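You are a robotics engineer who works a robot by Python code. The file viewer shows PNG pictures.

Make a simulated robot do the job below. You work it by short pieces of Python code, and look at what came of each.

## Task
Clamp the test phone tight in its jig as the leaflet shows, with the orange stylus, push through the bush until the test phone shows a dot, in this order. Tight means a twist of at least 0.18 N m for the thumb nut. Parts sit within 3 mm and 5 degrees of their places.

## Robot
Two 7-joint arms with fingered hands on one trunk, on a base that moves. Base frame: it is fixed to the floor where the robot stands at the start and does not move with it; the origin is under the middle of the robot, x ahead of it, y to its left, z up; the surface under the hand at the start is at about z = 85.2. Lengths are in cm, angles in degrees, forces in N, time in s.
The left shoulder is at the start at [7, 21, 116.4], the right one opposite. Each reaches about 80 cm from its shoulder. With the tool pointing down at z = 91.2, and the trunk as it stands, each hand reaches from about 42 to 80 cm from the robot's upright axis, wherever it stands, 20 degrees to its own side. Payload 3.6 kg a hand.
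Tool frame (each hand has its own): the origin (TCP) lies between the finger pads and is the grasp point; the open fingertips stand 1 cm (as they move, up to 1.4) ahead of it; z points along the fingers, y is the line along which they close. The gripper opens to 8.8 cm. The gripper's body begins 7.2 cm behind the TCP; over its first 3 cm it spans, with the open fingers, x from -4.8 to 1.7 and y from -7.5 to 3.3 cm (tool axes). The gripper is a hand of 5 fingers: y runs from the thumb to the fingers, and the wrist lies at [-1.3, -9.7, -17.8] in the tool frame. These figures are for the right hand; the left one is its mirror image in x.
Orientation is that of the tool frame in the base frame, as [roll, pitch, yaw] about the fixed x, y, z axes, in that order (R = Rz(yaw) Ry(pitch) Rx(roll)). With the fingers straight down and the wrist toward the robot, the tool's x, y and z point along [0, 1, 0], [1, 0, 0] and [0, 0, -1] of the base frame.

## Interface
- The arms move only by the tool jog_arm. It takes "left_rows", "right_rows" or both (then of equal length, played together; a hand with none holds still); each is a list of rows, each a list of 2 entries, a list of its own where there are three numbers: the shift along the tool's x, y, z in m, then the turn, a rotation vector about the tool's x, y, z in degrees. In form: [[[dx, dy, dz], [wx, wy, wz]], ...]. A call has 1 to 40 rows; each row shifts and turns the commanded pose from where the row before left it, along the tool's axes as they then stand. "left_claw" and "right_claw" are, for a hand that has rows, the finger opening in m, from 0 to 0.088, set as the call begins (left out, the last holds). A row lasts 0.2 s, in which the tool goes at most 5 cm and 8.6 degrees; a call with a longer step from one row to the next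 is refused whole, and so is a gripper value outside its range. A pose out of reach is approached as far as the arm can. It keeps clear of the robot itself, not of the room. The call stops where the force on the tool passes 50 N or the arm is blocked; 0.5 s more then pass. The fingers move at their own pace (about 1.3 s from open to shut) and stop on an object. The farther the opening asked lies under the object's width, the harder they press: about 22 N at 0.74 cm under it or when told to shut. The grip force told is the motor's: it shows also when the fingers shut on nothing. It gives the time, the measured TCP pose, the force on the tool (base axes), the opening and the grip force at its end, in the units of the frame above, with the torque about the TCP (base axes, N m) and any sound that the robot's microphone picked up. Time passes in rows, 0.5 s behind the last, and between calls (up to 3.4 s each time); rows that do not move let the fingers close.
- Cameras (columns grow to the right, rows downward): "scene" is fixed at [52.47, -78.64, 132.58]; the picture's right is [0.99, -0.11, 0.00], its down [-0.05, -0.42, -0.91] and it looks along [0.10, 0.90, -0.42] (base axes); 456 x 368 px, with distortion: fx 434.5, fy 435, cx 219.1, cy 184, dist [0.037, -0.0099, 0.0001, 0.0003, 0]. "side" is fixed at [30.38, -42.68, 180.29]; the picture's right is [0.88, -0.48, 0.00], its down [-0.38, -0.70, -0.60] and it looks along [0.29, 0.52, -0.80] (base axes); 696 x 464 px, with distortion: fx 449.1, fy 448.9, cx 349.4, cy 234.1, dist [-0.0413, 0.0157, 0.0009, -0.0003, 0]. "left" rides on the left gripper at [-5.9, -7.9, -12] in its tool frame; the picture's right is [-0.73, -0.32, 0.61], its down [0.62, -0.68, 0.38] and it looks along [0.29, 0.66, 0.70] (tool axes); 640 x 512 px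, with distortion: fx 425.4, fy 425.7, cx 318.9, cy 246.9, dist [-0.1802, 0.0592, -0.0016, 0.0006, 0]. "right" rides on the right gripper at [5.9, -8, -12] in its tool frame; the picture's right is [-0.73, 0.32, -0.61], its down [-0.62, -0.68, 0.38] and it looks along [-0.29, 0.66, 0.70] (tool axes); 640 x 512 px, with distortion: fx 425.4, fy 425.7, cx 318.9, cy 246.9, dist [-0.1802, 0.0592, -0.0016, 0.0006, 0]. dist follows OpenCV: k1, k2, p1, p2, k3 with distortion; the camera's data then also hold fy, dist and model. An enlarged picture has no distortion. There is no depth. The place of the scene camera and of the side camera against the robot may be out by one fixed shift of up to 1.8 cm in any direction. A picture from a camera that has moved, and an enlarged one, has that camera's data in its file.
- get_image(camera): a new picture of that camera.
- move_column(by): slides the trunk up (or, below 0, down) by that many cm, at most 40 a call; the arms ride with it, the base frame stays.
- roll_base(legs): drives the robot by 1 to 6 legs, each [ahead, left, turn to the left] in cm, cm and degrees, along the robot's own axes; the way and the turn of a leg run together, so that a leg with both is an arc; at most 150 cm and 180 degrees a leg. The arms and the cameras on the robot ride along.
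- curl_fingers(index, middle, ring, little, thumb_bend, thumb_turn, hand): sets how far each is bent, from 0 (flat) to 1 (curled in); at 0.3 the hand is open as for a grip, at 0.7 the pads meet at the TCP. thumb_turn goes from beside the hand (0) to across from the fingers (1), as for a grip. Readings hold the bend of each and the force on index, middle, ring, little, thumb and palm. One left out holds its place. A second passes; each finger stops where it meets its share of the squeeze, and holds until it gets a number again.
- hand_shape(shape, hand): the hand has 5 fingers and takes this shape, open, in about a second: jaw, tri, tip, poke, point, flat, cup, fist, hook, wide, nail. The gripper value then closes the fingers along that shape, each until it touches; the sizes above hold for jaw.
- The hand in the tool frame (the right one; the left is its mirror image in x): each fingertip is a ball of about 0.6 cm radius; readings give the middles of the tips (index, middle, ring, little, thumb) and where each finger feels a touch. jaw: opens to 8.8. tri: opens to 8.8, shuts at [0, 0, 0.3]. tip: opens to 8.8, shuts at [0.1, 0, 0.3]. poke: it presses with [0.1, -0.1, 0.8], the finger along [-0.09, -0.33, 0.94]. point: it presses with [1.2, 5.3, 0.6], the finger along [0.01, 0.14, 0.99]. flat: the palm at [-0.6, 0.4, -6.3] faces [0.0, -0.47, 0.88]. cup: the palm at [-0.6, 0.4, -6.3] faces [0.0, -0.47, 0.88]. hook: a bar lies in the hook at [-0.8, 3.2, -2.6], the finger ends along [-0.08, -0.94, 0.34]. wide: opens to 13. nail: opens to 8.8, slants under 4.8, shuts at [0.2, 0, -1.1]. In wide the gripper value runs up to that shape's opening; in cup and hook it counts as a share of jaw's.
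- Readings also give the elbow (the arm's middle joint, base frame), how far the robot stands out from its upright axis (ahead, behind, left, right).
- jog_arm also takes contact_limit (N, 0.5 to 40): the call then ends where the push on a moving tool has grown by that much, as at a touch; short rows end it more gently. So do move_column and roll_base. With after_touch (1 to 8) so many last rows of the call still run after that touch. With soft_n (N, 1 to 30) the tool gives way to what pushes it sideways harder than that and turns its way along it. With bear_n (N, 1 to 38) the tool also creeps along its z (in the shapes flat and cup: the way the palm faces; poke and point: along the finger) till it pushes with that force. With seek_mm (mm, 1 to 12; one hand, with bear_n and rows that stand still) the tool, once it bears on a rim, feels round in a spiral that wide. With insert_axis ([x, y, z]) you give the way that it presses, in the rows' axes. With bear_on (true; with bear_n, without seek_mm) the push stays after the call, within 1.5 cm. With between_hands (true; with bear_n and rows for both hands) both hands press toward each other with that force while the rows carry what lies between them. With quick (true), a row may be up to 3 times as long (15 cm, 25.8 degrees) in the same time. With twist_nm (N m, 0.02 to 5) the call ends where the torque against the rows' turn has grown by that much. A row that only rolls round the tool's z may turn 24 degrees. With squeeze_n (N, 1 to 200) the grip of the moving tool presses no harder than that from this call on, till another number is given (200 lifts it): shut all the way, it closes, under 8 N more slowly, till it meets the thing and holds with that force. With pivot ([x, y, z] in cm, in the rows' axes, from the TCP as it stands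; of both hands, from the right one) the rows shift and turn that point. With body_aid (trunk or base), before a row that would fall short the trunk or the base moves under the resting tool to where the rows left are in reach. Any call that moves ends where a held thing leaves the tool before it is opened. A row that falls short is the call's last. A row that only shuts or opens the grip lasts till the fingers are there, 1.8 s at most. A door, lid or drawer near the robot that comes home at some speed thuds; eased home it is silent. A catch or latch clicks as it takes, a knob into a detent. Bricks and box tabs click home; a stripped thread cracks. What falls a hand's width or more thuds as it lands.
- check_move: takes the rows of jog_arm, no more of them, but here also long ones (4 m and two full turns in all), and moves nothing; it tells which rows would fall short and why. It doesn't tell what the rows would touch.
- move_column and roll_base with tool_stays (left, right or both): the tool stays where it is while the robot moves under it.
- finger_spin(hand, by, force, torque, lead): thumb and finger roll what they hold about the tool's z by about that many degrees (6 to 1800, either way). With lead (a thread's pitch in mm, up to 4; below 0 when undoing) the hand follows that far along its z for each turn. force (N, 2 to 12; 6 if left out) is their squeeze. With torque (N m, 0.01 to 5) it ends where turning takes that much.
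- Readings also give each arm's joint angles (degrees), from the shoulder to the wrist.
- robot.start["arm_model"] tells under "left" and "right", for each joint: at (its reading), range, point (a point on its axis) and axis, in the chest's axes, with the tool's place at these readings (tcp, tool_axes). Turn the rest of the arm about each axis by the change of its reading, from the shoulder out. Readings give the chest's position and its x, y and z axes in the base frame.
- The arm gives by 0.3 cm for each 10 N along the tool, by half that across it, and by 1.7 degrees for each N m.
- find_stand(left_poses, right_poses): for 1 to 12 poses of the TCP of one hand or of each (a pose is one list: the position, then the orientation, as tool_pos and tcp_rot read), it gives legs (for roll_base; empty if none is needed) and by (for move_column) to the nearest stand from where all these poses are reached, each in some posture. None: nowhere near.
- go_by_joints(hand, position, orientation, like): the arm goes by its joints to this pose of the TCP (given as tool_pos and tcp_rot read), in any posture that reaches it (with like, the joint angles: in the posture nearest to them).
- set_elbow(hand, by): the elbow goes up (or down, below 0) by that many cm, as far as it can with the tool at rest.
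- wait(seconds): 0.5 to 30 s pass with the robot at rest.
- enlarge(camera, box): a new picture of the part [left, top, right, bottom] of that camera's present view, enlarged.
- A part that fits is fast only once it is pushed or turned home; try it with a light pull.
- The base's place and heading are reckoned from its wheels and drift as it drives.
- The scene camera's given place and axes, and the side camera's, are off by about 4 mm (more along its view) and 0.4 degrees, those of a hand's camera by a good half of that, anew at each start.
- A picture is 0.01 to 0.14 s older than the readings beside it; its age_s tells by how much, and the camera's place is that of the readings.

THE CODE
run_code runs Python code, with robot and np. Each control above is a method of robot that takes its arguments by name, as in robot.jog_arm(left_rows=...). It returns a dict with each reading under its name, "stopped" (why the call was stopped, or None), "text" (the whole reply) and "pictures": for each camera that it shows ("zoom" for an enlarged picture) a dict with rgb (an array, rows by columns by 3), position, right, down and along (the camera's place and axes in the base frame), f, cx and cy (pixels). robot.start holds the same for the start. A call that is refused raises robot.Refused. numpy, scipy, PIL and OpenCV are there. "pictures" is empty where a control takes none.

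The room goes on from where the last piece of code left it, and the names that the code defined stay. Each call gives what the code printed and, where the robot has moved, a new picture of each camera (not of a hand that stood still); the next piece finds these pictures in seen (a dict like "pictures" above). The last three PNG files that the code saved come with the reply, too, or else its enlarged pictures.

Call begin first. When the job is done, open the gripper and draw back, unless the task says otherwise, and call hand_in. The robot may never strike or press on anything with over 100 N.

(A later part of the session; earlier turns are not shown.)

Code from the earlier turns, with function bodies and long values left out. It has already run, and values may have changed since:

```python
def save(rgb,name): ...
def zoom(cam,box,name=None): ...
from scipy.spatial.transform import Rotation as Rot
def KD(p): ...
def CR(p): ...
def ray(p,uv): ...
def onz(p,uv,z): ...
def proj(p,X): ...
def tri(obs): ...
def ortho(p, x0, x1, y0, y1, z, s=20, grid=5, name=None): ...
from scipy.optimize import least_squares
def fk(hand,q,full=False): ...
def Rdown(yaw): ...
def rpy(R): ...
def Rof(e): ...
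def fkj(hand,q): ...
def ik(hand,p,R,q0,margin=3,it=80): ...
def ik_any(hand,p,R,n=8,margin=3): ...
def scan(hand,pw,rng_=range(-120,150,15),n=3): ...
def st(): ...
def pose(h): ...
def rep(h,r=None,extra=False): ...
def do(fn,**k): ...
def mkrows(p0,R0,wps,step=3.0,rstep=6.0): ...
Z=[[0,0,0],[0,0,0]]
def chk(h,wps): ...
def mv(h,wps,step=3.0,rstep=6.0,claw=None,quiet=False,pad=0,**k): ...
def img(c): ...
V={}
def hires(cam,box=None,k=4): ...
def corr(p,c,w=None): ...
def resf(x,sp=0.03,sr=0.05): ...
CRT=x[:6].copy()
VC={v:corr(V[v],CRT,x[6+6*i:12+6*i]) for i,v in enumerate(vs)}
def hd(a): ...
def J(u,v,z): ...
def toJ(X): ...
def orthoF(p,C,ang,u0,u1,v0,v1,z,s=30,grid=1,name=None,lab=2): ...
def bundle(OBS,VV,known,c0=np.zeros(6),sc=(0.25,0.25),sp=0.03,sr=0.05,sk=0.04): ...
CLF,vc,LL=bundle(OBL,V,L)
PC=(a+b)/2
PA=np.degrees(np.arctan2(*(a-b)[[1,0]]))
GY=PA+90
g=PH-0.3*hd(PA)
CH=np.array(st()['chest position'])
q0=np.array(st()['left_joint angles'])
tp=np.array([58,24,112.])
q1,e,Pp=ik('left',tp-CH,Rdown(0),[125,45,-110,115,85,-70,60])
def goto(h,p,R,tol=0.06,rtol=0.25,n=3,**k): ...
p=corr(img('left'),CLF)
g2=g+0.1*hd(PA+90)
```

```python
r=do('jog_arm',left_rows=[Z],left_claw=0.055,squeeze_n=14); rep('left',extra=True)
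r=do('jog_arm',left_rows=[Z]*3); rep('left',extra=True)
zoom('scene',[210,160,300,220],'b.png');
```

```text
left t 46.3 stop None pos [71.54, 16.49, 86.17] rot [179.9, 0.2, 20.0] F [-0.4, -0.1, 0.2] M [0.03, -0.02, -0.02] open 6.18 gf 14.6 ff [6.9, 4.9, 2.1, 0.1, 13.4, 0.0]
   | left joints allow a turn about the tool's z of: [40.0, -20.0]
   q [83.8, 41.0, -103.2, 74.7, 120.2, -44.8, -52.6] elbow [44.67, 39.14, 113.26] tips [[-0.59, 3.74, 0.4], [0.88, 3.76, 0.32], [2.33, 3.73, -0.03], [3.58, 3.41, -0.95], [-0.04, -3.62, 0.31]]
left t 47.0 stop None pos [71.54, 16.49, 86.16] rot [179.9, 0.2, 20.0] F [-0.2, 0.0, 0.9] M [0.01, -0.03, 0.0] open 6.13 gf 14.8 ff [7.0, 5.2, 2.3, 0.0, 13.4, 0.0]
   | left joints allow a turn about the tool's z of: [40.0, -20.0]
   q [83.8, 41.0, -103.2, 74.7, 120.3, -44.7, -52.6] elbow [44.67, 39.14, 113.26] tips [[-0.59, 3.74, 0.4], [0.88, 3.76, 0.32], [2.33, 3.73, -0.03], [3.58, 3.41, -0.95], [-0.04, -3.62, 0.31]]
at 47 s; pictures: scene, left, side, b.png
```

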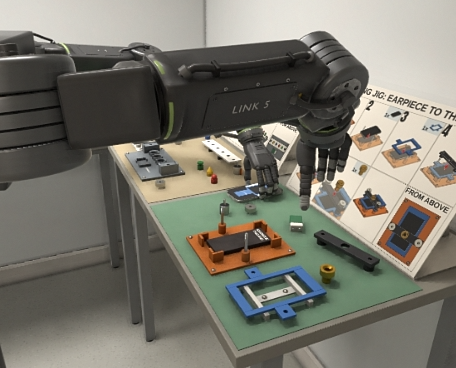

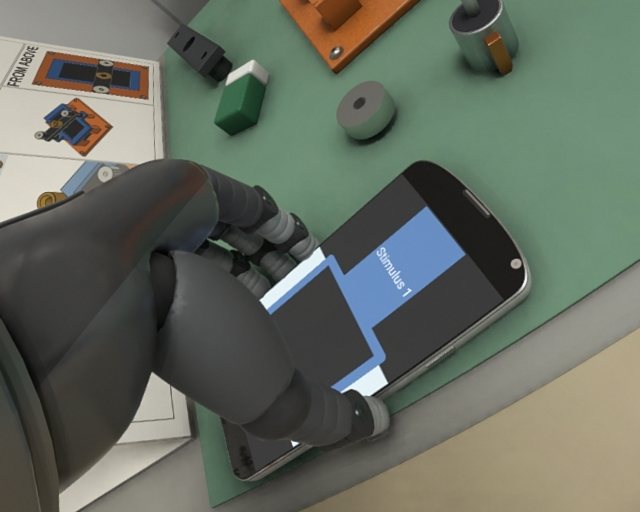

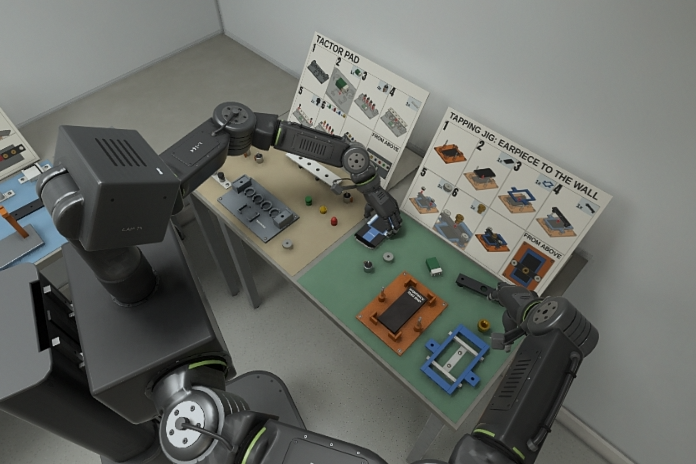

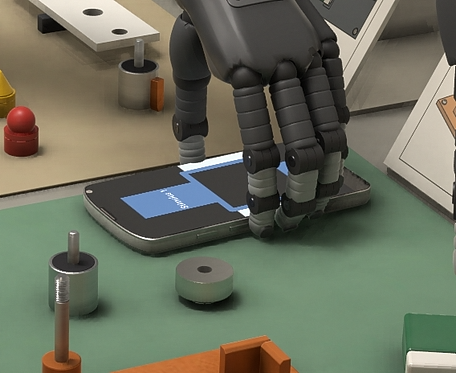

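```python
p,R=pose('left'); GP=p.copy()
mv('left',[(p+[0,0,1.5],R)],step=0.4,pad=3); rep('left',extra=True)
zoom('scene',[210,160,300,220],'b.png');
```

```text
left t 48.5 stop None pos [71.7, 16.7, 87.58] rot [179.9, 0.3, 20.0] F [-0.5, -0.5, -1.1] M [-0.01, 0.02, -0.03] open 6.13 gf 14.5 ff [6.9, 4.3, 2.2, 0.1, 13.5, 0.0]
   | left joints allow a turn about the tool's z of: [40.0, -20.0]
   err [ 0.16  0.21 -0.08] [-0.03  0.09 -0.  ]
left t 48.5 stop None pos [71.7, 16.7, 87.58] rot [179.9, 0.3, 20.0] F [-0.5, -0.5, -1.1] M [-0.01, 0.02, -0.03] open 6.13 gf 14.5 ff [6.9, 4.3, 2.2, 0.1, 13.5, 0.0]
   | left joints allow a turn about the tool's z of: [40.0, -20.0]
   q [85.2, 41.8, -102.8, 75.7, 119.9, -46.0, -51.4] elbow [44.65, 39.23, 113.78] tips [[-0.59, 3.74, 0.4], [0.88, 3.76, 0.32], [2.33, 3.7, 0.09], [3.58, 3.41, -0.95], [-0.1, -3.62, 0.23]]
at 49 s; pictures: scene, left, side, b.png
```

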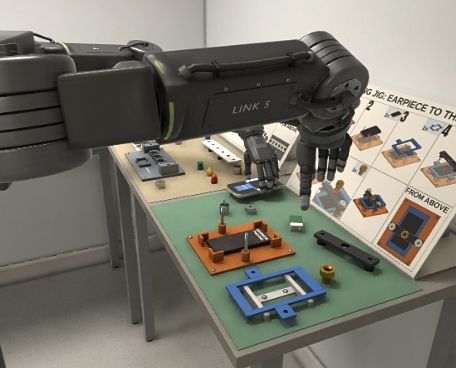

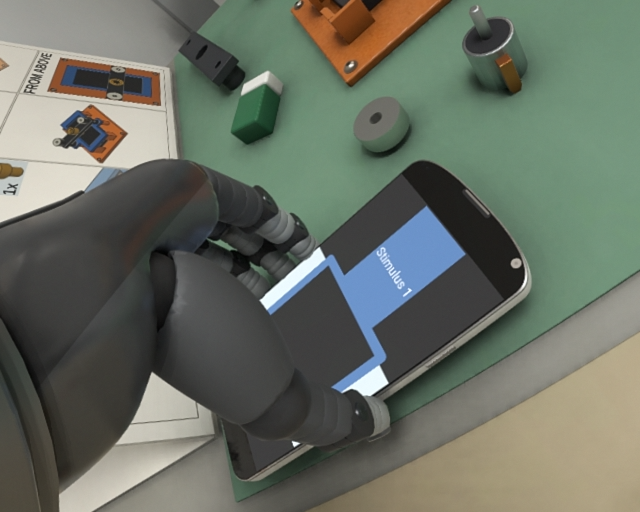

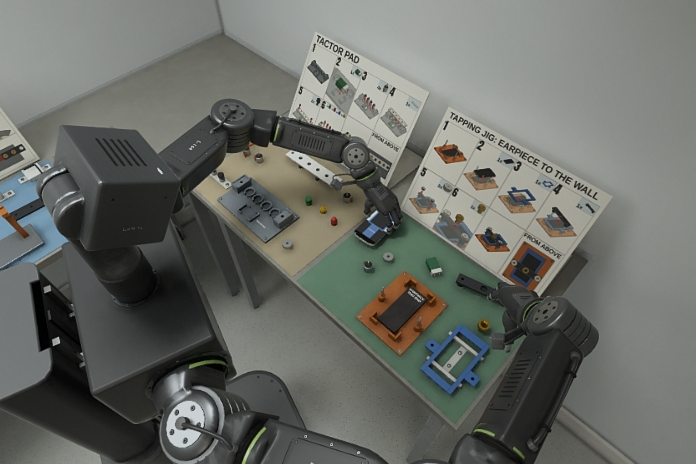

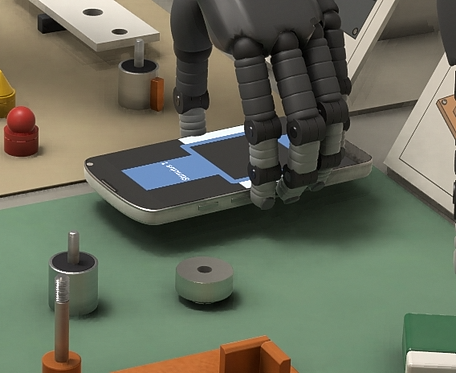

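```python
q,e,Pp=ik('right',np.array([70.3,16.8,86.2])-CH,Rdown(35),st()['right_joint angles']); print(q,e,Pp[3]+CH)
wp=[([71,16.7,92],Rdown(GY)),([70.3,16.9,92],Rdown(35)),([70.3,16.9,87.2],Rdown(35))]
r=chk('left',wp)
if 'every row' in r['text']:
    mv('left',wp,step=1.2,rstep=4); rep('left',extra=True)
```

```text
[  98.41  -15.98 -134.87   59.53   90.45  -26.72   53.82] 0.015094560841883493 [ 48.72 -10.67 118.66]
every row is in reach
left fingertips at the last pose, as now bent (base frame): [[73.6, 18.6, 86.8], [72.8, 19.7, 86.9], [72.0, 20.8, 87.2], [71.0, 21.7, 88.2], [67.4, 14.6, 86.9]]
left t 56.5 stop None pos [70.24, 16.85, 87.1] rot [179.7, 0.1, 125.0] F [0.0, 1.0, -2.3] M [0.0, -0.01, -0.02] open 5.99 gf 14.5 ff [7.3, 4.4, 1.6, 0.0, 13.3, 0.0]
   | left joints allow a turn about the tool's z of: [70.0, -60.0]
   err [-0.06 -0.05 -0.1 ] [ 0.09 -0.3   0.  ]
left t 56.5 stop None pos [70.24, 16.85, 87.1] rot [179.7, 0.1, 125.0] F [0.0, 1.0, -2.3] M [0.0, -0.01, -0.02] open 5.99 gf 14.5 ff [7.3, 4.4, 1.6, 0.0, 13.3, 0.0]
   | left joints allow a turn about the tool's z of: [70.0, -60.0]
   q [99.7, 28.9, -124.6, 98.1, 55.9, -71.6, 117.0] elbow [47.7, 33.69, 119.44] tips [[-0.54, 3.68, 0.36], [1.09, 3.88, 0.32], [2.34, 3.83, 0.0], [3.58, 3.41, -0.95], [-0.03, -3.62, 0.29]]
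at 57 s; pictures: scene, left, side
```

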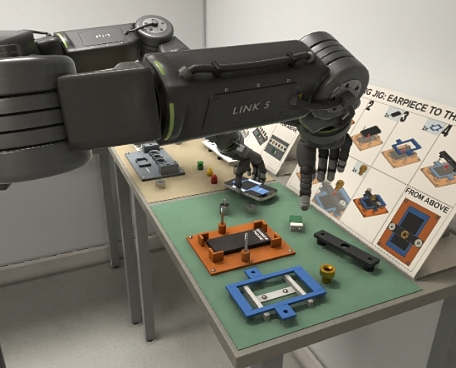

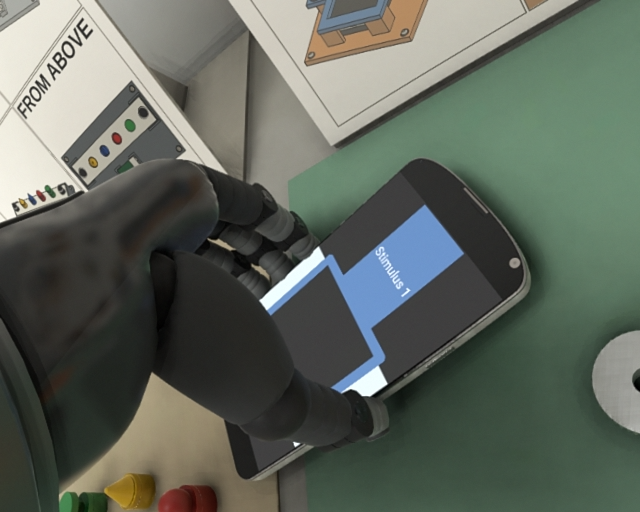

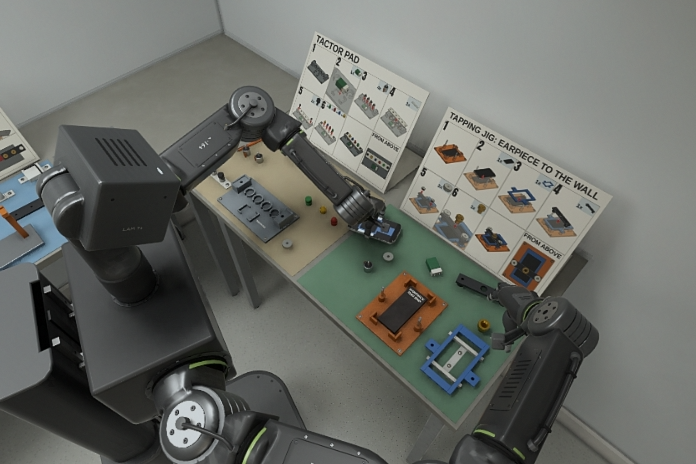

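```python
print(robot.find_stand(right_poses=[[70.8,16.1,z]+rpy(Rdown(35)).tolist() for z in (86.2,95)])['text'])
p,R=pose('left')
mv('left',[([p[0],p[1],85.9],R)],step=0.15,contact_limit=2.5)
r=do('jog_arm',left_rows=[Z],left_claw=0.084); rep('left',extra=True)
p,R=pose('left')
mv('left',[(p+[0,0,4],R),([66,20,102],Rdown(20))],step=1.5)
V['l3']=hires('left',[240,160,640,512],k=3); save(V['l3']['rgb'],'a.png')
```

```text
legs: [[0.0, 15.0, 0.0]]
by: 0.0
left t 58.9 stop stopped in row 8 (left hand): the force on the tool changed by as much as was asked; the commanded pose now lies on the row's line, as far along as the tool got pos [70.27, 16.78, 86.26] rot [179.8, 0.1, 125.0] F [-1.1, 0.8, 1.0] M [-0.08, 0.04, 0.01] open 5.98 gf 14.3 ff [7.4, 4.3, 1.8, 0.0, 13.4, 0.1]
   | left joints allow a turn about the tool's z of: [70.0, -60.0]
   | stopped in row 8 (left hand): the force on the tool changed by as much as was asked; the commanded pose now lies on the row's line, as far along as the tool got
   err [ 0.03 -0.07  0.36] [-0.06  0.08 -0.  ]
left t 60.5 stop None pos [70.19, 16.74, 86.25] rot [179.7, 0.1, 125.0] F [-0.5, -0.3, 0.5] M [0.06, -0.02, -0.01] open 8.15 gf 0.1 ff [0.0, 0.7, 0.1, 0.0, 0.0, 0.1]
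   | left joints allow a turn about the tool's z of: [70.0, -60.0]
   q [98.3, 28.5, -124.6, 97.0, 54.9, -71.1, 117.4] elbow [48.11, 33.53, 119.06] tips [[-0.5, 4.43, 0.32], [0.95, 4.89, 0.24], [2.28, 4.93, 0.05], [3.71, 4.52, -1.42], [-0.03, -4.9, 0.2]]
left t 63.3 stop None pos [66.01, 20.16, 102.05] rot [179.8, -0.1, 109.9] F [0.3, 0.4, -0.6] M [-0.01, 0.02, 0.03] open 8.15 gf 0.0 ff [0.1, 0.0, 0.0, 0.1, 0.1, 0.0]
   | left joints allow a turn about the tool's z of: [130.0, -60.0]
   err [0.01 0.16 0.05] [ 0.16 -0.15 -0.1 ]
at 63 s; pictures: scene, left, side, a.png
```

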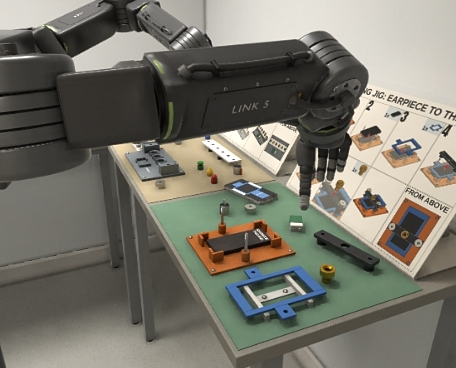

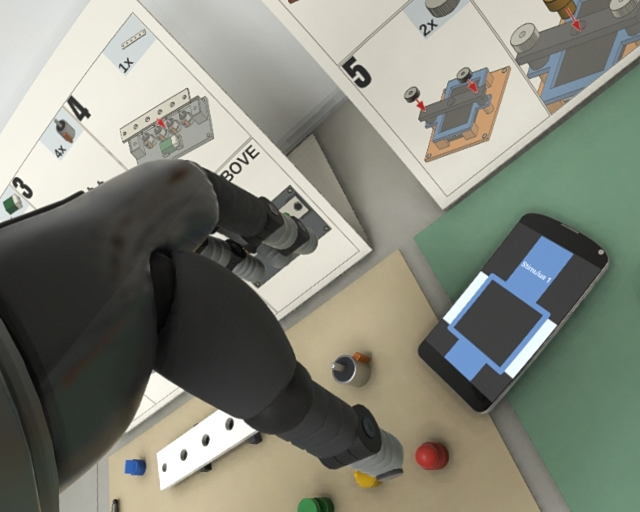

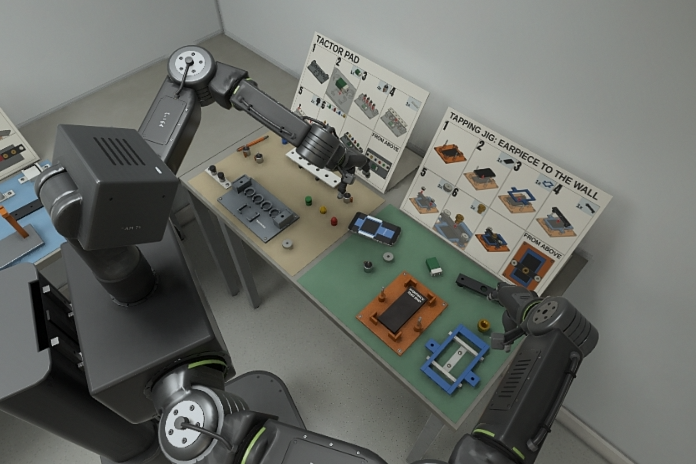

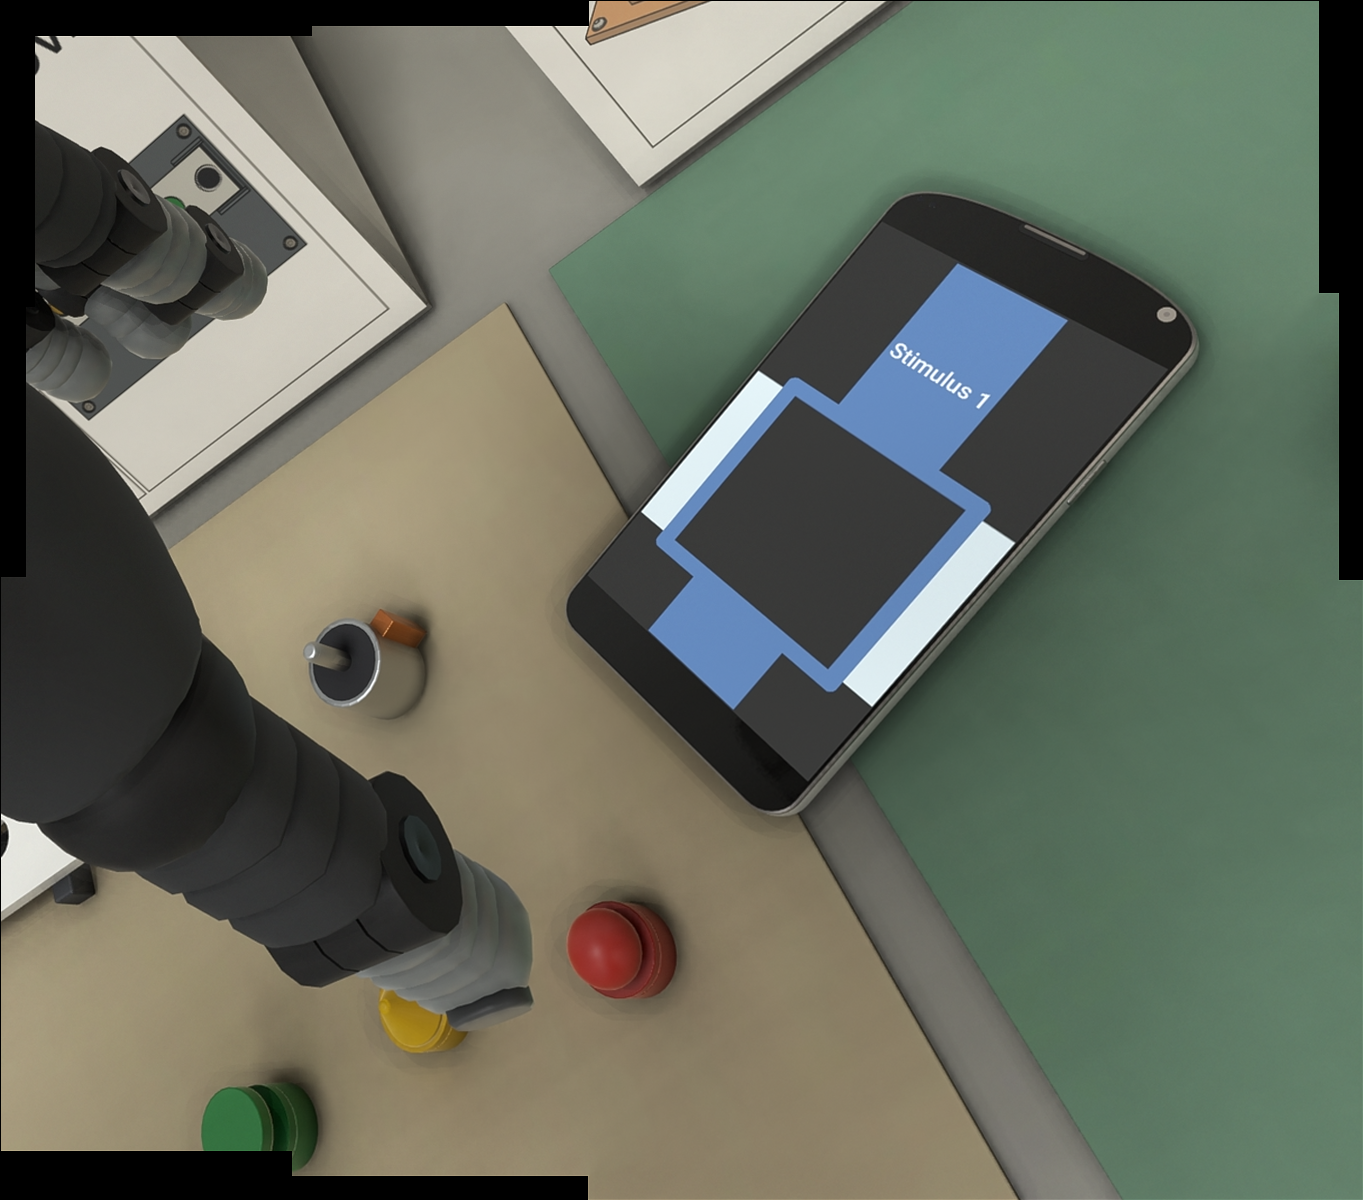

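```python
PZ=86.12
def phonefit(p,pts,z=None):
    M={'bTL':(5.3,1.26),'bTR':(5.3,-1.26),'bBL':(-5.3,1.26),'bBR':(-5.3,-1.26),'cam':(6.3,-2.57),'sqTL':(0.95,2.16),'sqTR':(0.95,-2.16),'sqBL':(-3.35,2.16),'sqBR':(-3.35,-2.16)}
    ns=list(pts); m=np.array([M[n] for n in ns])
    def f(x):
        X=np.array([x[0],x[1],x[3] if z is None else z])+m[:,:1]*hd(x[2])+m[:,1:]*hd(x[2]+90)
        return (proj(p,X)-np.array([pts[n] for n in ns])).ravel()
    best=min((least_squares(f,[*onz(p,pts[ns[0]],z or 86.1)[:2],a,z or 86.1]) for a in (0,120,240)),key=lambda s:s.cost)
    print('phone',best.x,'rms',np.sqrt(np.mean(best.fun**2))); return best.x
VC['l3']=corr(V['l3'],CLF)
pts=dict(bTL=(958,263),bTR=(1067,321),bBL=(649,630),bBR=(734,709),cam=(1166,314),sqTL=(799,396),sqTR=(965,510),sqBL=(675,541),sqBR=(828,668))
phonefit(VC['l3'],pts); x=phonefit(VC['l3'],pts,PZ)
PA2=(x[2]+180)%360-180; PC2=np.array([x[0],x[1],PZ]); PH2=PC2+0.13*hd(PA2)
wp=[([60,30,110],Rdown(10)),([48,48,110],Rdown(20))]
r=chk('left',wp)
mv('left',wp); rep('left',extra=True)
g=PH2+0.7*hd(PA2); GY=PA2+90
print(robot.find_stand(right_poses=[[g[0],g[1],z]+rpy(Rdown(GY)).tolist() for z in (86.2,95)])['text'])
chk('right',[([66,-5,104],Rdown(40)),([g[0],g[1],98],Rdown(GY)),([g[0],g[1],86.2],Rdown(GY))]);
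```

```text
phone [ 70.51  16.47 -54.34  85.82] rms 1.05403475544196
phone [ 70.4   16.43 -54.29  86.12] rms 2.058695136036026
left hand would fall short: row 4, 5 (row 4: joint 3, 6 at its end (1 is at the shoulder); short by 6.8 cm and 4.0 degrees; another posture of the arm reaches the last pose; with body_aid the robot looks for a place from which the rows are in reach)
left fingertips at the last pose, as now bent (base frame): [[52.3, 48.9, 109.5], [52.2, 50.4, 109.5], [51.8, 51.8, 109.9], [51.0, 52.8, 111.4], [43.4, 46.2, 109.7]]
left t 65.6 stop None pos [56.02, 36.16, 109.89] rot [-179.8, 0.3, 103.5] F [-0.2, 0.2, 0.1] M [0.0, 0.01, -0.03] open 8.15 gf 0.1 ff [0.0, 0.0, 0.0, 0.1, 0.0, 0.0]
   | left hand out of reach, approached as far as the arm can: row 8 (row 8: joint 1, 3, 6 at its end (1 is at the shoulder); short by 0.5 cm and 0.0 degrees)
   | left joints allow a turn about the tool's z of: [90.0, 0.0]
   err [  8.02 -11.84  -0.11] [-0.35  0.11 -6.5 ]
left t 65.6 stop None pos [56.02, 36.16, 109.89] rot [-179.8, 0.3, 103.5] F [-0.2, 0.2, 0.1] M [0.0, 0.01, -0.03] open 8.15 gf 0.1 ff [0.0, 0.0, 0.0, 0.1, 0.0, 0.0]
   | left hand out of reach, approached as far as the arm can: row 8 (row 8: joint 1, 3, 6 at its end (1 is at the shoulder); short by 0.5 cm and 0.0 degrees)
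   | left joints allow a turn about the tool's z of: [90.0, 0.0]
   q [166.0, 85.7, -145.4, 127.5, 76.7, -81.0, 53.4] elbow [23.1, 51.48, 120.28] tips [[-0.5, 4.43, 0.32], [0.93, 4.78, 0.5], [2.28, 4.93, 0.05], [3.55, 4.48, -1.51], [-0.03, -4.9, 0.2]]
legs: [[7.5, 7.5, 0.0]]
by: 0.0
every row is in reach
right fingertips at the last pose, as now bent (base frame): [[74.6, 19.0, 86.1], [75.5, 17.9, 86.0], [76.3, 16.8, 86.3], [76.9, 15.6, 87.9], [66.8, 12.8, 86.2]]
at 66 s; pictures: scene, left, side
```

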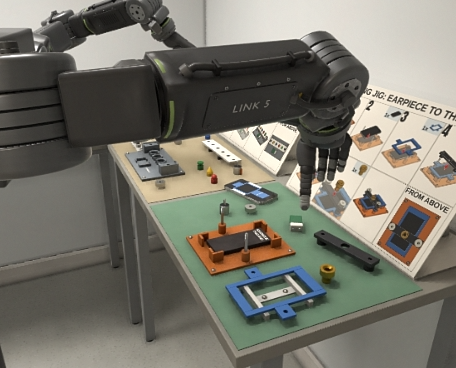

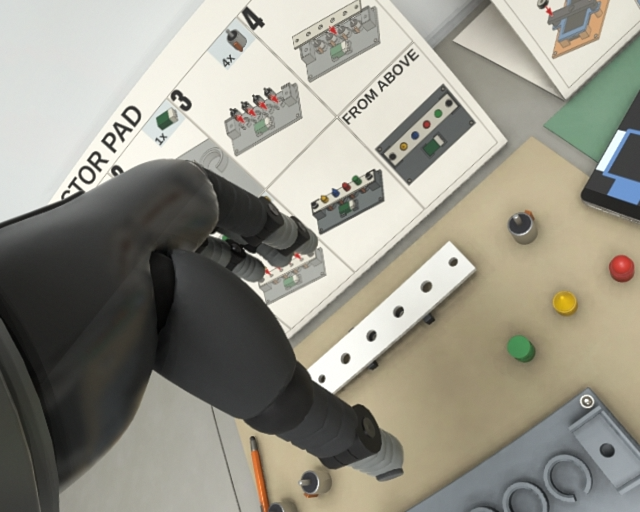

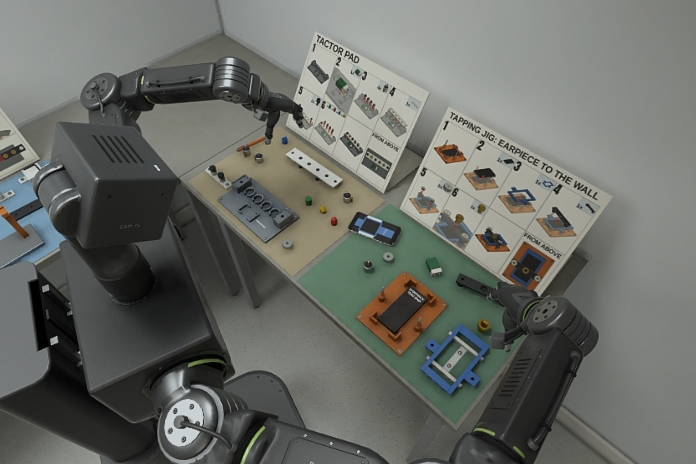

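```python
def go(h,wps,**k):
    p0,R0=pose(h); r=robot.check_move(**{h+'_rows':mkrows(p0,R0,wps,step=10,rstep=20)})
    if 'every row' not in r['text']: print(r['text']); raise Exception('not in reach')
    return mv(h,wps,**k)
go('right',[([66,-5,104],Rdown(40)),([g[0],g[1],98],Rdown(GY))],claw=8.3)
goto('right',[g[0],g[1],89],Rdown(GY)); rep('right',extra=True)
V['r6']=hires('right',[0,200,400,512],k=3); VC['r6']=corr(V['r6'],CRT)
orthoF(VC['r6'],PC2,PA2,-8,8,-6,6,PZ,s=50,name='a.png');
```

```text
right t 69.1 stop None pos [70.92, 15.61, 97.97] rot [179.9, 0.1, 125.7] F [0.4, -0.3, 0.1] M [0.0, 0.02, -0.03] open 8.36 gf 0.0 ff [0.1, 0.0, 0.0, 0.1, 0.0, 0.1]
   | right joints allow a turn about the tool's z of: [60.0, -60.0]
   err [ 0.03 -0.15 -0.03] [-0.02 -0.14 -0.01]
right t 73.0 stop None pos [70.88, 15.75, 89.04] rot [-179.7, 0.2, 125.8] F [0.3, 0.1, -0.1] M [0.01, -0.01, 0.01] open 8.36 gf 0.0 ff [0.0, 0.0, 0.0, 0.0, 0.0, 0.0]
   | right joints allow a turn about the tool's z of: [60.0, -50.0]
   err [-0.01 -0.01  0.04] [-0.34  0.13  0.09]
right t 73.0 stop None pos [70.88, 15.75, 89.04] rot [-179.7, 0.2, 125.8] F [0.3, 0.1, -0.1] M [0.01, -0.01, 0.01] open 8.36 gf 0.0 ff [0.0, 0.0, 0.0, 0.0, 0.0, 0.0]
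   | right joints allow a turn about the tool's z of: [60.0, -50.0]
   q [85.6, -2.4, -100.0, 65.7, 64.7, -49.9, 44.1] elbow [50.37, -16.58, 112.41] tips [[0.55, 4.7, 0.27], [-0.88, 4.79, 0.34], [-2.27, 4.77, 0.02], [-3.55, 4.69, -1.55], [0.02, -4.79, 0.16]]
at 73 s; pictures: scene, right, side, a.png
```

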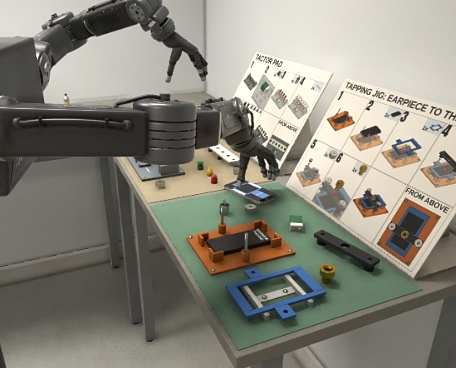

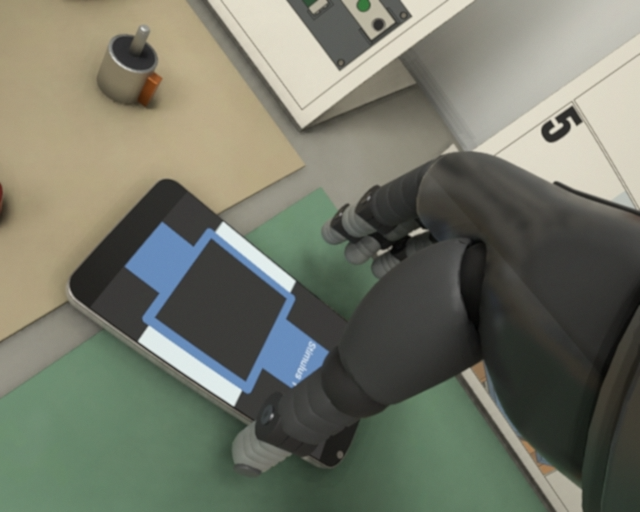

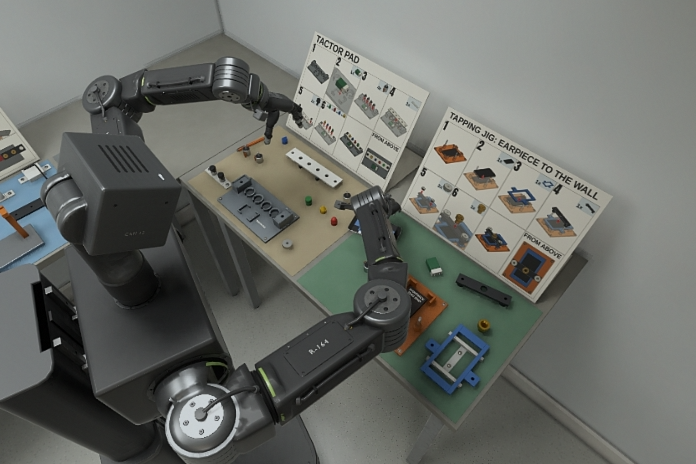

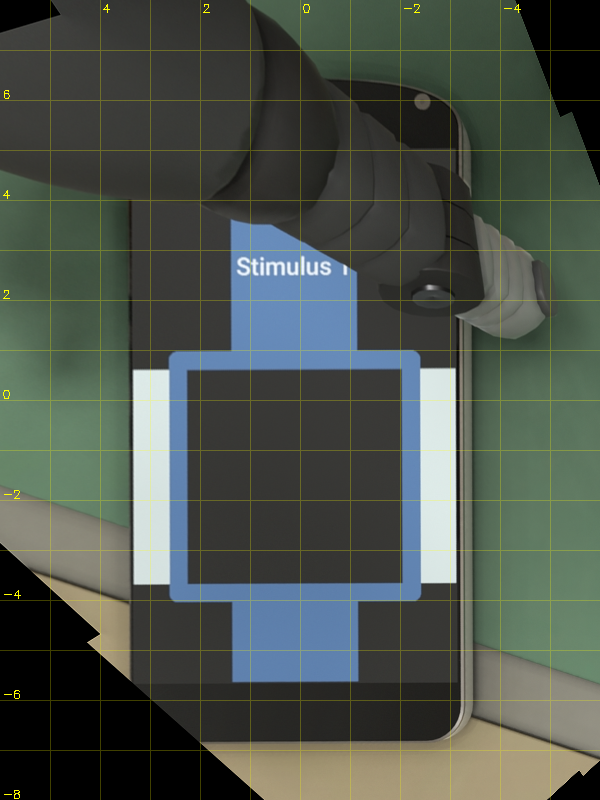

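```python
g=PC2+0.7*hd(PA2)+0.12*hd(PA2+90)
goto('right',[g[0],g[1],87.2],Rdown(GY),step=0.5,contact_limit=4)
mv('right',[([g[0],g[1],85.7],Rdown(GY))],step=0.15,contact_limit=2.5)
zoom('scene',[210,160,300,220],'b.png');
```

```text
right t 76.1 stop None pos [70.85, 15.97, 87.18] rot [-179.8, -0.2, 125.8] F [0.2, 0.2, 0.6] M [-0.01, 0.0, 0.02] open 8.36 gf 0.1 ff [0.1, 0.0, 0.1, 0.0, 0.0, 0.0]
   | right joints allow a turn about the tool's z of: [50.0, -50.0]
   err [-0.06  0.04 -0.02] [0.05 0.28 0.09]
right t 78.7 stop stopped in row 10 (right hand): the force on the tool changed by as much as was asked; the commanded pose now lies on the row's line, as far along as the tool got pos [70.8, 15.75, 86.23] rot [179.9, 0.0, 125.3] F [-0.5, 0.4, 2.4] M [0.05, -0.06, 0.02] open 8.36 gf 0.0 ff [0.0, 1.6, 0.1, 0.0, 0.1, 0.0]
   | right joints allow a turn about the tool's z of: [50.0, -50.0]
   | stopped in row 10 (right hand): the force on the tool changed by as much as was asked; the commanded pose now lies on the row's line, as far along as the tool got
   err [-0.11 -0.18  0.53] [ 0.06 -0.08 -0.41]
at 79 s; pictures: scene, right, side, b.png
```

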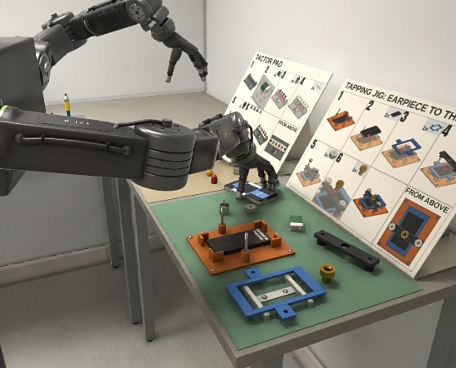

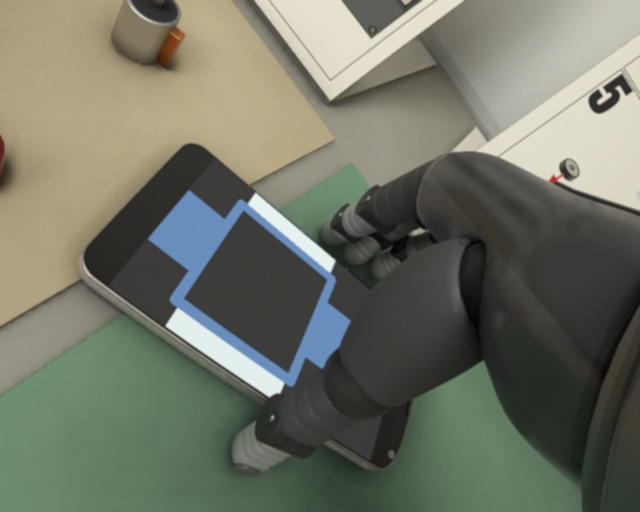

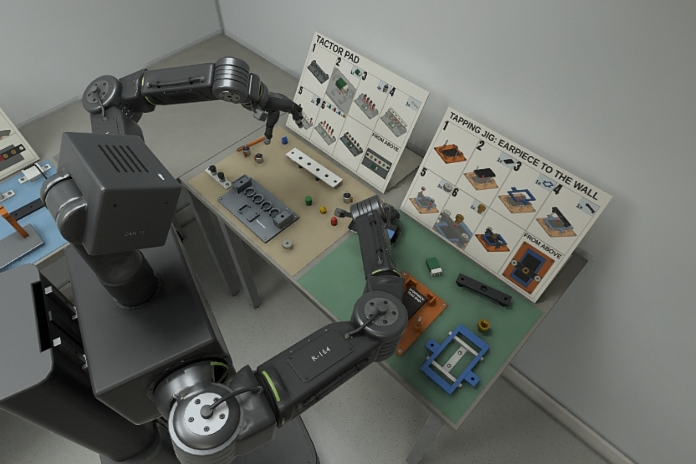

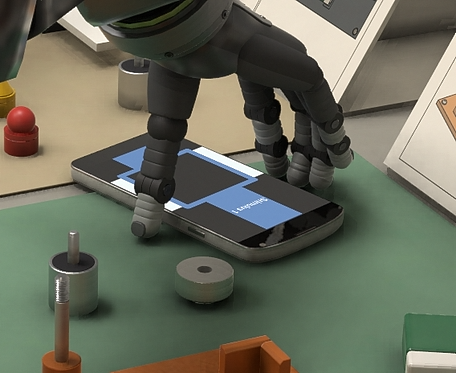

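```python
do('jog_arm',right_rows=[[[0,0,-0.0006],[0,0,0]]])
r=do('jog_arm',right_rows=[Z],right_claw=0.055,squeeze_n=15); rep('right',extra=True)
r=do('jog_arm',right_rows=[Z]*3); rep('right')
p,R=pose('right'); GP=p.copy()
mv('right',[(p+[0,0,2],R)],step=0.4,pad=3); rep('right',extra=True)
zoom('scene',[210,160,300,220],'b.png');
```

```text
right t 80.7 stop None pos [70.79, 15.76, 86.28] rot [-180.0, 0.0, 125.6] F [0.2, -0.1, 0.8] M [0.01, 0.0, 0.03] open 6.92 gf 15.0 ff [6.3, 3.3, 2.4, 0.1, 11.4, 0.0]
   | right joints allow a turn about the tool's z of: [50.0, -50.0]
   | heard: click
   q [77.9, -2.8, -93.6, 63.3, 56.5, -51.8, 41.8] elbow [49.83, -16.52, 108.92] tips [[0.44, 3.76, 0.42], [-0.91, 3.82, 0.27], [-2.34, 3.79, 0.02], [-3.49, 3.4, -0.99], [0.0, -3.56, 0.45]]
right t 81.3 stop None pos [70.78, 15.76, 86.28] rot [-180.0, 0.0, 125.6] F [0.1, 0.0, 1.1] M [-0.03, -0.01, 0.02] open 6.91 gf 14.9 ff [6.3, 3.3, 2.5, 0.1, 11.3, 0.0]
   | right joints allow a turn about the tool's z of: [50.0, -50.0]
right t 83.0 stop None pos [70.95, 15.92, 88.2] rot [-179.8, 0.0, 125.3] F [-0.3, 0.5, -1.4] M [-0.02, 0.03, 0.02] open 6.93 gf 15.7 ff [6.2, 2.8, 2.8, 0.0, 11.7, 0.0]
   | right joints allow a turn about the tool's z of: [60.0, -50.0]
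   err [ 0.17  0.16 -0.08] [-0.12  0.16 -0.3 ]
right t 83.0 stop None pos [70.95, 15.92, 88.2] rot [-179.8, 0.0, 125.3] F [-0.3, 0.5, -1.4] M [-0.02, 0.03, 0.02] open 6.93 gf 15.7 ff [6.2, 2.8, 2.8, 0.0, 11.7, 0.0]
   | right joints allow a turn about the tool's z of: [60.0, -50.0]
   q [79.5, -2.4, -92.3, 64.6, 57.6, -53.8, 41.4] elbow [49.86, -16.48, 109.72] tips [[0.44, 3.76, 0.42], [-0.91, 3.82, 0.27], [-2.34, 3.79, 0.02], [-3.46, 3.54, -0.98], [0.0, -3.56, 0.45]]
at 83 s; pictures: scene, right, side, b.png
```

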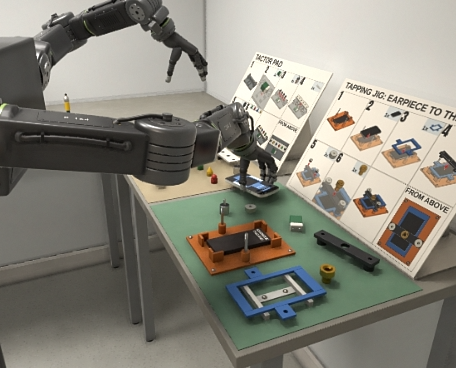

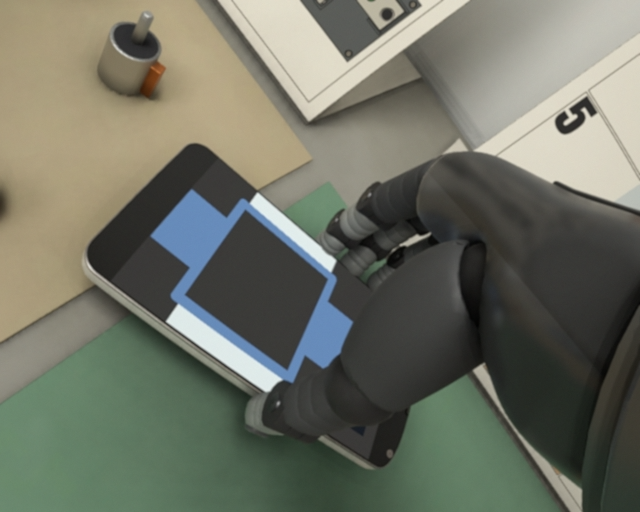

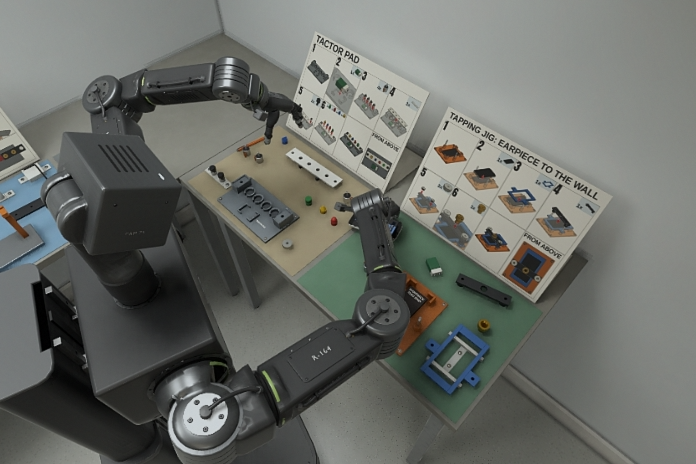

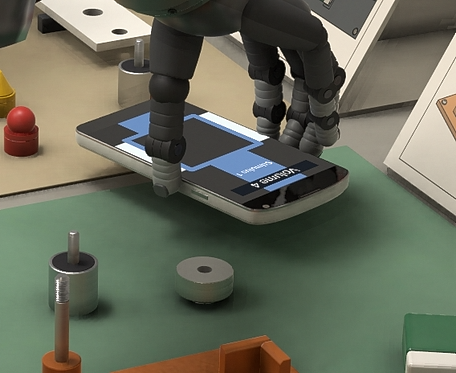

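```python
zoom('scene',[232,160,288,204],'a.png')
zoom('right',[290,370,430,480],'b.png')
print(st()['text'])
orthoF(VC['r5'],PC,PA,-8,8,-6,8,85.7,s=50,name='c.png');
```

```text
time: 83.0
left_tool_pos: [56.18, 36.29, 109.83]
left_tcp_rot: [-179.8, 0.3, 103.5]
left_contact_force: [0.3, -0.8, 0.2]
left_mean force: [0.37, 0.09, -0.09]
left_moment: [0.0, 0.0, -0.01]
left_opening: 8.15
left_gripper_force: 0.0
left_shape: jaw
left_bend: [0.34, 0.32, 0.31, 0.34, 0.34, 0.98]
left_finger forces: [0.0, 0.1, 0.0, 0.0, 0.0, 0.0]
left_fingertips: [[-0.5, 4.43, 0.32], [0.93, 4.78, 0.5], [2.28, 4.93, 0.05], [3.55, 4.48, -1.51], [-0.03, -4.9, 0.2]]
left_joint angles: [167.6, 83.8, -144.7, 126.4, 79.3, -81.9, 53.0]
left_elbow: [22.98, 51.69, 119.48]
right_tool_pos: [70.95, 15.92, 88.2]
right_tcp_rot: [-179.8, 0.0, 125.3]
right_contact_force: [-0.3, 0.5, -1.4]
right_mean force: [-0.03, 0.05, -1.16]
right_moment: [-0.02, 0.03, 0.02]
right_opening: 6.93
right_gripper_force: 15.7
right_shape: jaw
right_bend: [0.4, 0.4, 0.41, 0.44, 0.39, 0.99]
right_finger forces: [6.2, 2.8, 2.8, 0.0, 11.7, 0.0]
right_fingertips: [[0.44, 3.76, 0.42], [-0.91, 3.82, 0.27], [-2.34, 3.79, 0.02], [-3.46, 3.54, -0.98], [0.0, -3.56, 0.45]]
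right_touch: [[0.45, 3.49, 0.38], [-0.88, 3.46, 0.38], [-2.32, 3.49, 0.13], -, [0.01, -3.18, 0.36]]
right_joint angles: [79.5, -2.4, -92.3, 64.6, 57.6, -53.8, 41.4]
right_elbow: [49.86, -16.48, 109.72]
right joints allow a turn about the tool's z of: [60.0, -50.0]
trunk travel left (down, up): [-68.9, 25.1]
robot x, y, heading: [13.04, 0.11, -0.0]
stands out: [64.5, 26.7, 58.5, 26.7]
chest position: [13.35, 0.3, 115.36]
chest axes: [[1.0, 0.0036, -0.0028], [-0.0036, 1.0, -0.0019], [0.0028, 0.0019, 1.0]]
at 83 s; pictures: a.png, b.png, c.png
```

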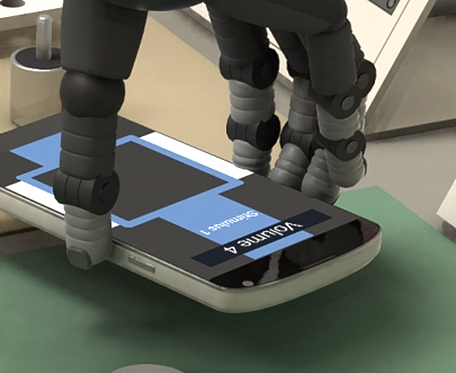

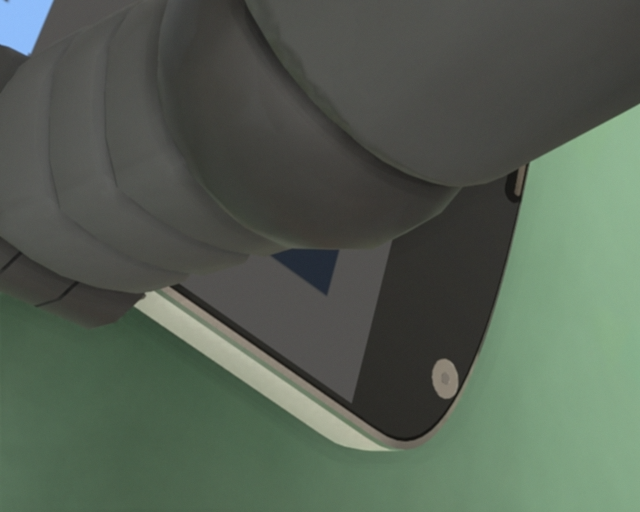

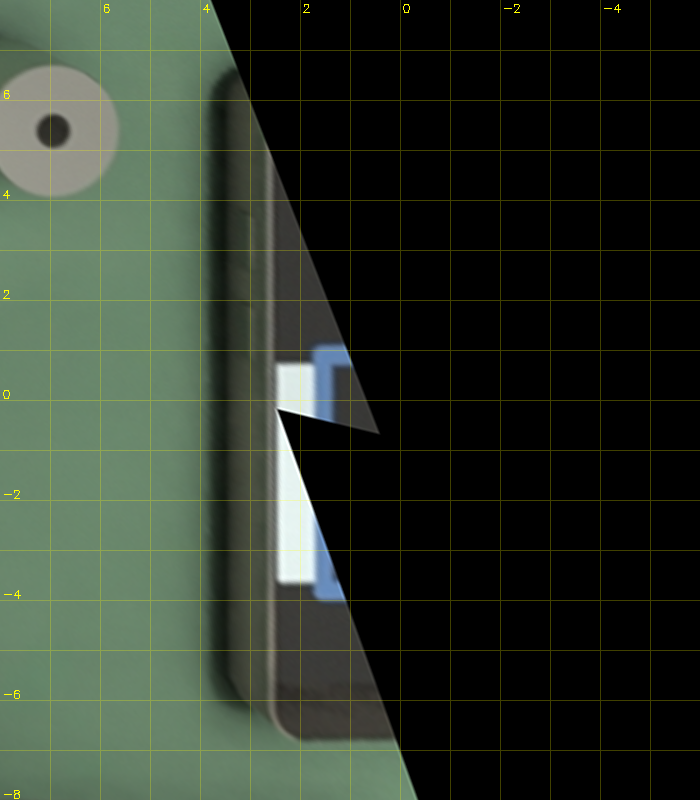

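```python
p,R=pose('right')
mv('right',[([GP[0],GP[1],86.8],R)],step=0.5)
mv('right',[([GP[0],GP[1],85.9],R)],step=0.15,contact_limit=2.5)
r=do('jog_arm',right_rows=[Z],right_claw=0.084); rep('right',extra=True)
p,R=pose('right')
mv('right',[(p+[0,0,5],R)],step=1.0)
r=do('hand_shape',shape='tip',hand='right'); rep('right',extra=True)
zoom('scene',[215,160,295,220],'a.png');
```

```text
right t 84.2 stop None pos [70.79, 15.69, 86.65] rot [-179.8, 0.1, 125.3] F [-0.1, -0.4, -0.9] M [-0.01, 0.0, 0.01] open 6.93 gf 15.0 ff [6.2, 2.8, 2.8, 0.0, 11.8, 0.1]
   | right joints allow a turn about the tool's z of: [60.0, -50.0]
   err [ 0.01 -0.07 -0.15] [-0.08 -0.06  0.  ]
right t 86.1 stop stopped in row 6 (right hand): the force on the tool changed by as much as was asked; the commanded pose now lies on the row's line, as far along as the tool got pos [70.75, 15.84, 86.23] rot [-179.9, 0.0, 125.3] F [0.4, -0.8, 0.4] M [0.03, -0.03, -0.02] open 6.65 gf 14.9 ff [6.1, 2.7, 2.5, 0.0, 11.1, 0.0]
   | right joints allow a turn about the tool's z of: [60.0, -50.0]
   | stopped in row 6 (right hand): the force on the tool changed by as much as was asked; the commanded pose now lies on the row's line, as far along as the tool got
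   err [-0.03  0.08  0.33] [ 0.06 -0.08 -0.  ]
right t 87.6 stop None pos [70.76, 15.72, 86.34] rot [-179.8, 0.0, 125.3] F [-0.2, 0.2, 0.9] M [0.01, -0.02, 0.03] open 8.41 gf 0.0 ff [0.1, 0.1, 0.0, 0.0, 0.0, 0.1]
   | right joints allow a turn about the tool's z of: [60.0, -50.0]
   q [77.5, -2.3, -93.0, 64.3, 55.6, -52.4, 42.1] elbow [50.05, -16.61, 108.48] tips [[0.52, 4.82, 0.29], [-0.94, 4.86, 0.36], [-2.27, 4.86, 0.02], [-3.64, 4.72, -1.5], [0.04, -4.93, 0.15]]
right t 89.0 stop None pos [70.71, 15.7, 91.1] rot [-179.8, 0.0, 125.3] F [-0.8, 0.7, -0.9] M [-0.01, 0.02, 0.0] open 8.41 gf 0.1 ff [0.1, 0.0, 0.0, 0.0, 0.1, 0.0]
   | right joints allow a turn about the tool's z of: [60.0, -60.0]
   err [-0.05 -0.02 -0.24] [0. 0. 0.]
right t 89.9 stop None pos [70.73, 15.7, 91.11] rot [-179.8, 0.0, 125.3] F [0.1, 0.4, 0.0] M [0.03, 0.03, 0.0] open 8.7 gf 0.1 ff [0.1, 0.0, 0.0, 0.0, 0.1, 0.0]
   q [81.2, -1.4, -90.2, 67.3, 58.3, -56.8, 41.5] elbow [50.05, -17.08, 111.22] tips [[0.04, 4.88, 0.22], [-0.78, -0.29, -3.58], [-2.07, -0.55, -4.44], [-3.08, -0.87, -4.61], [0.04, -4.98, 0.07]]
at 90 s; pictures: scene, right, side, a.png
```

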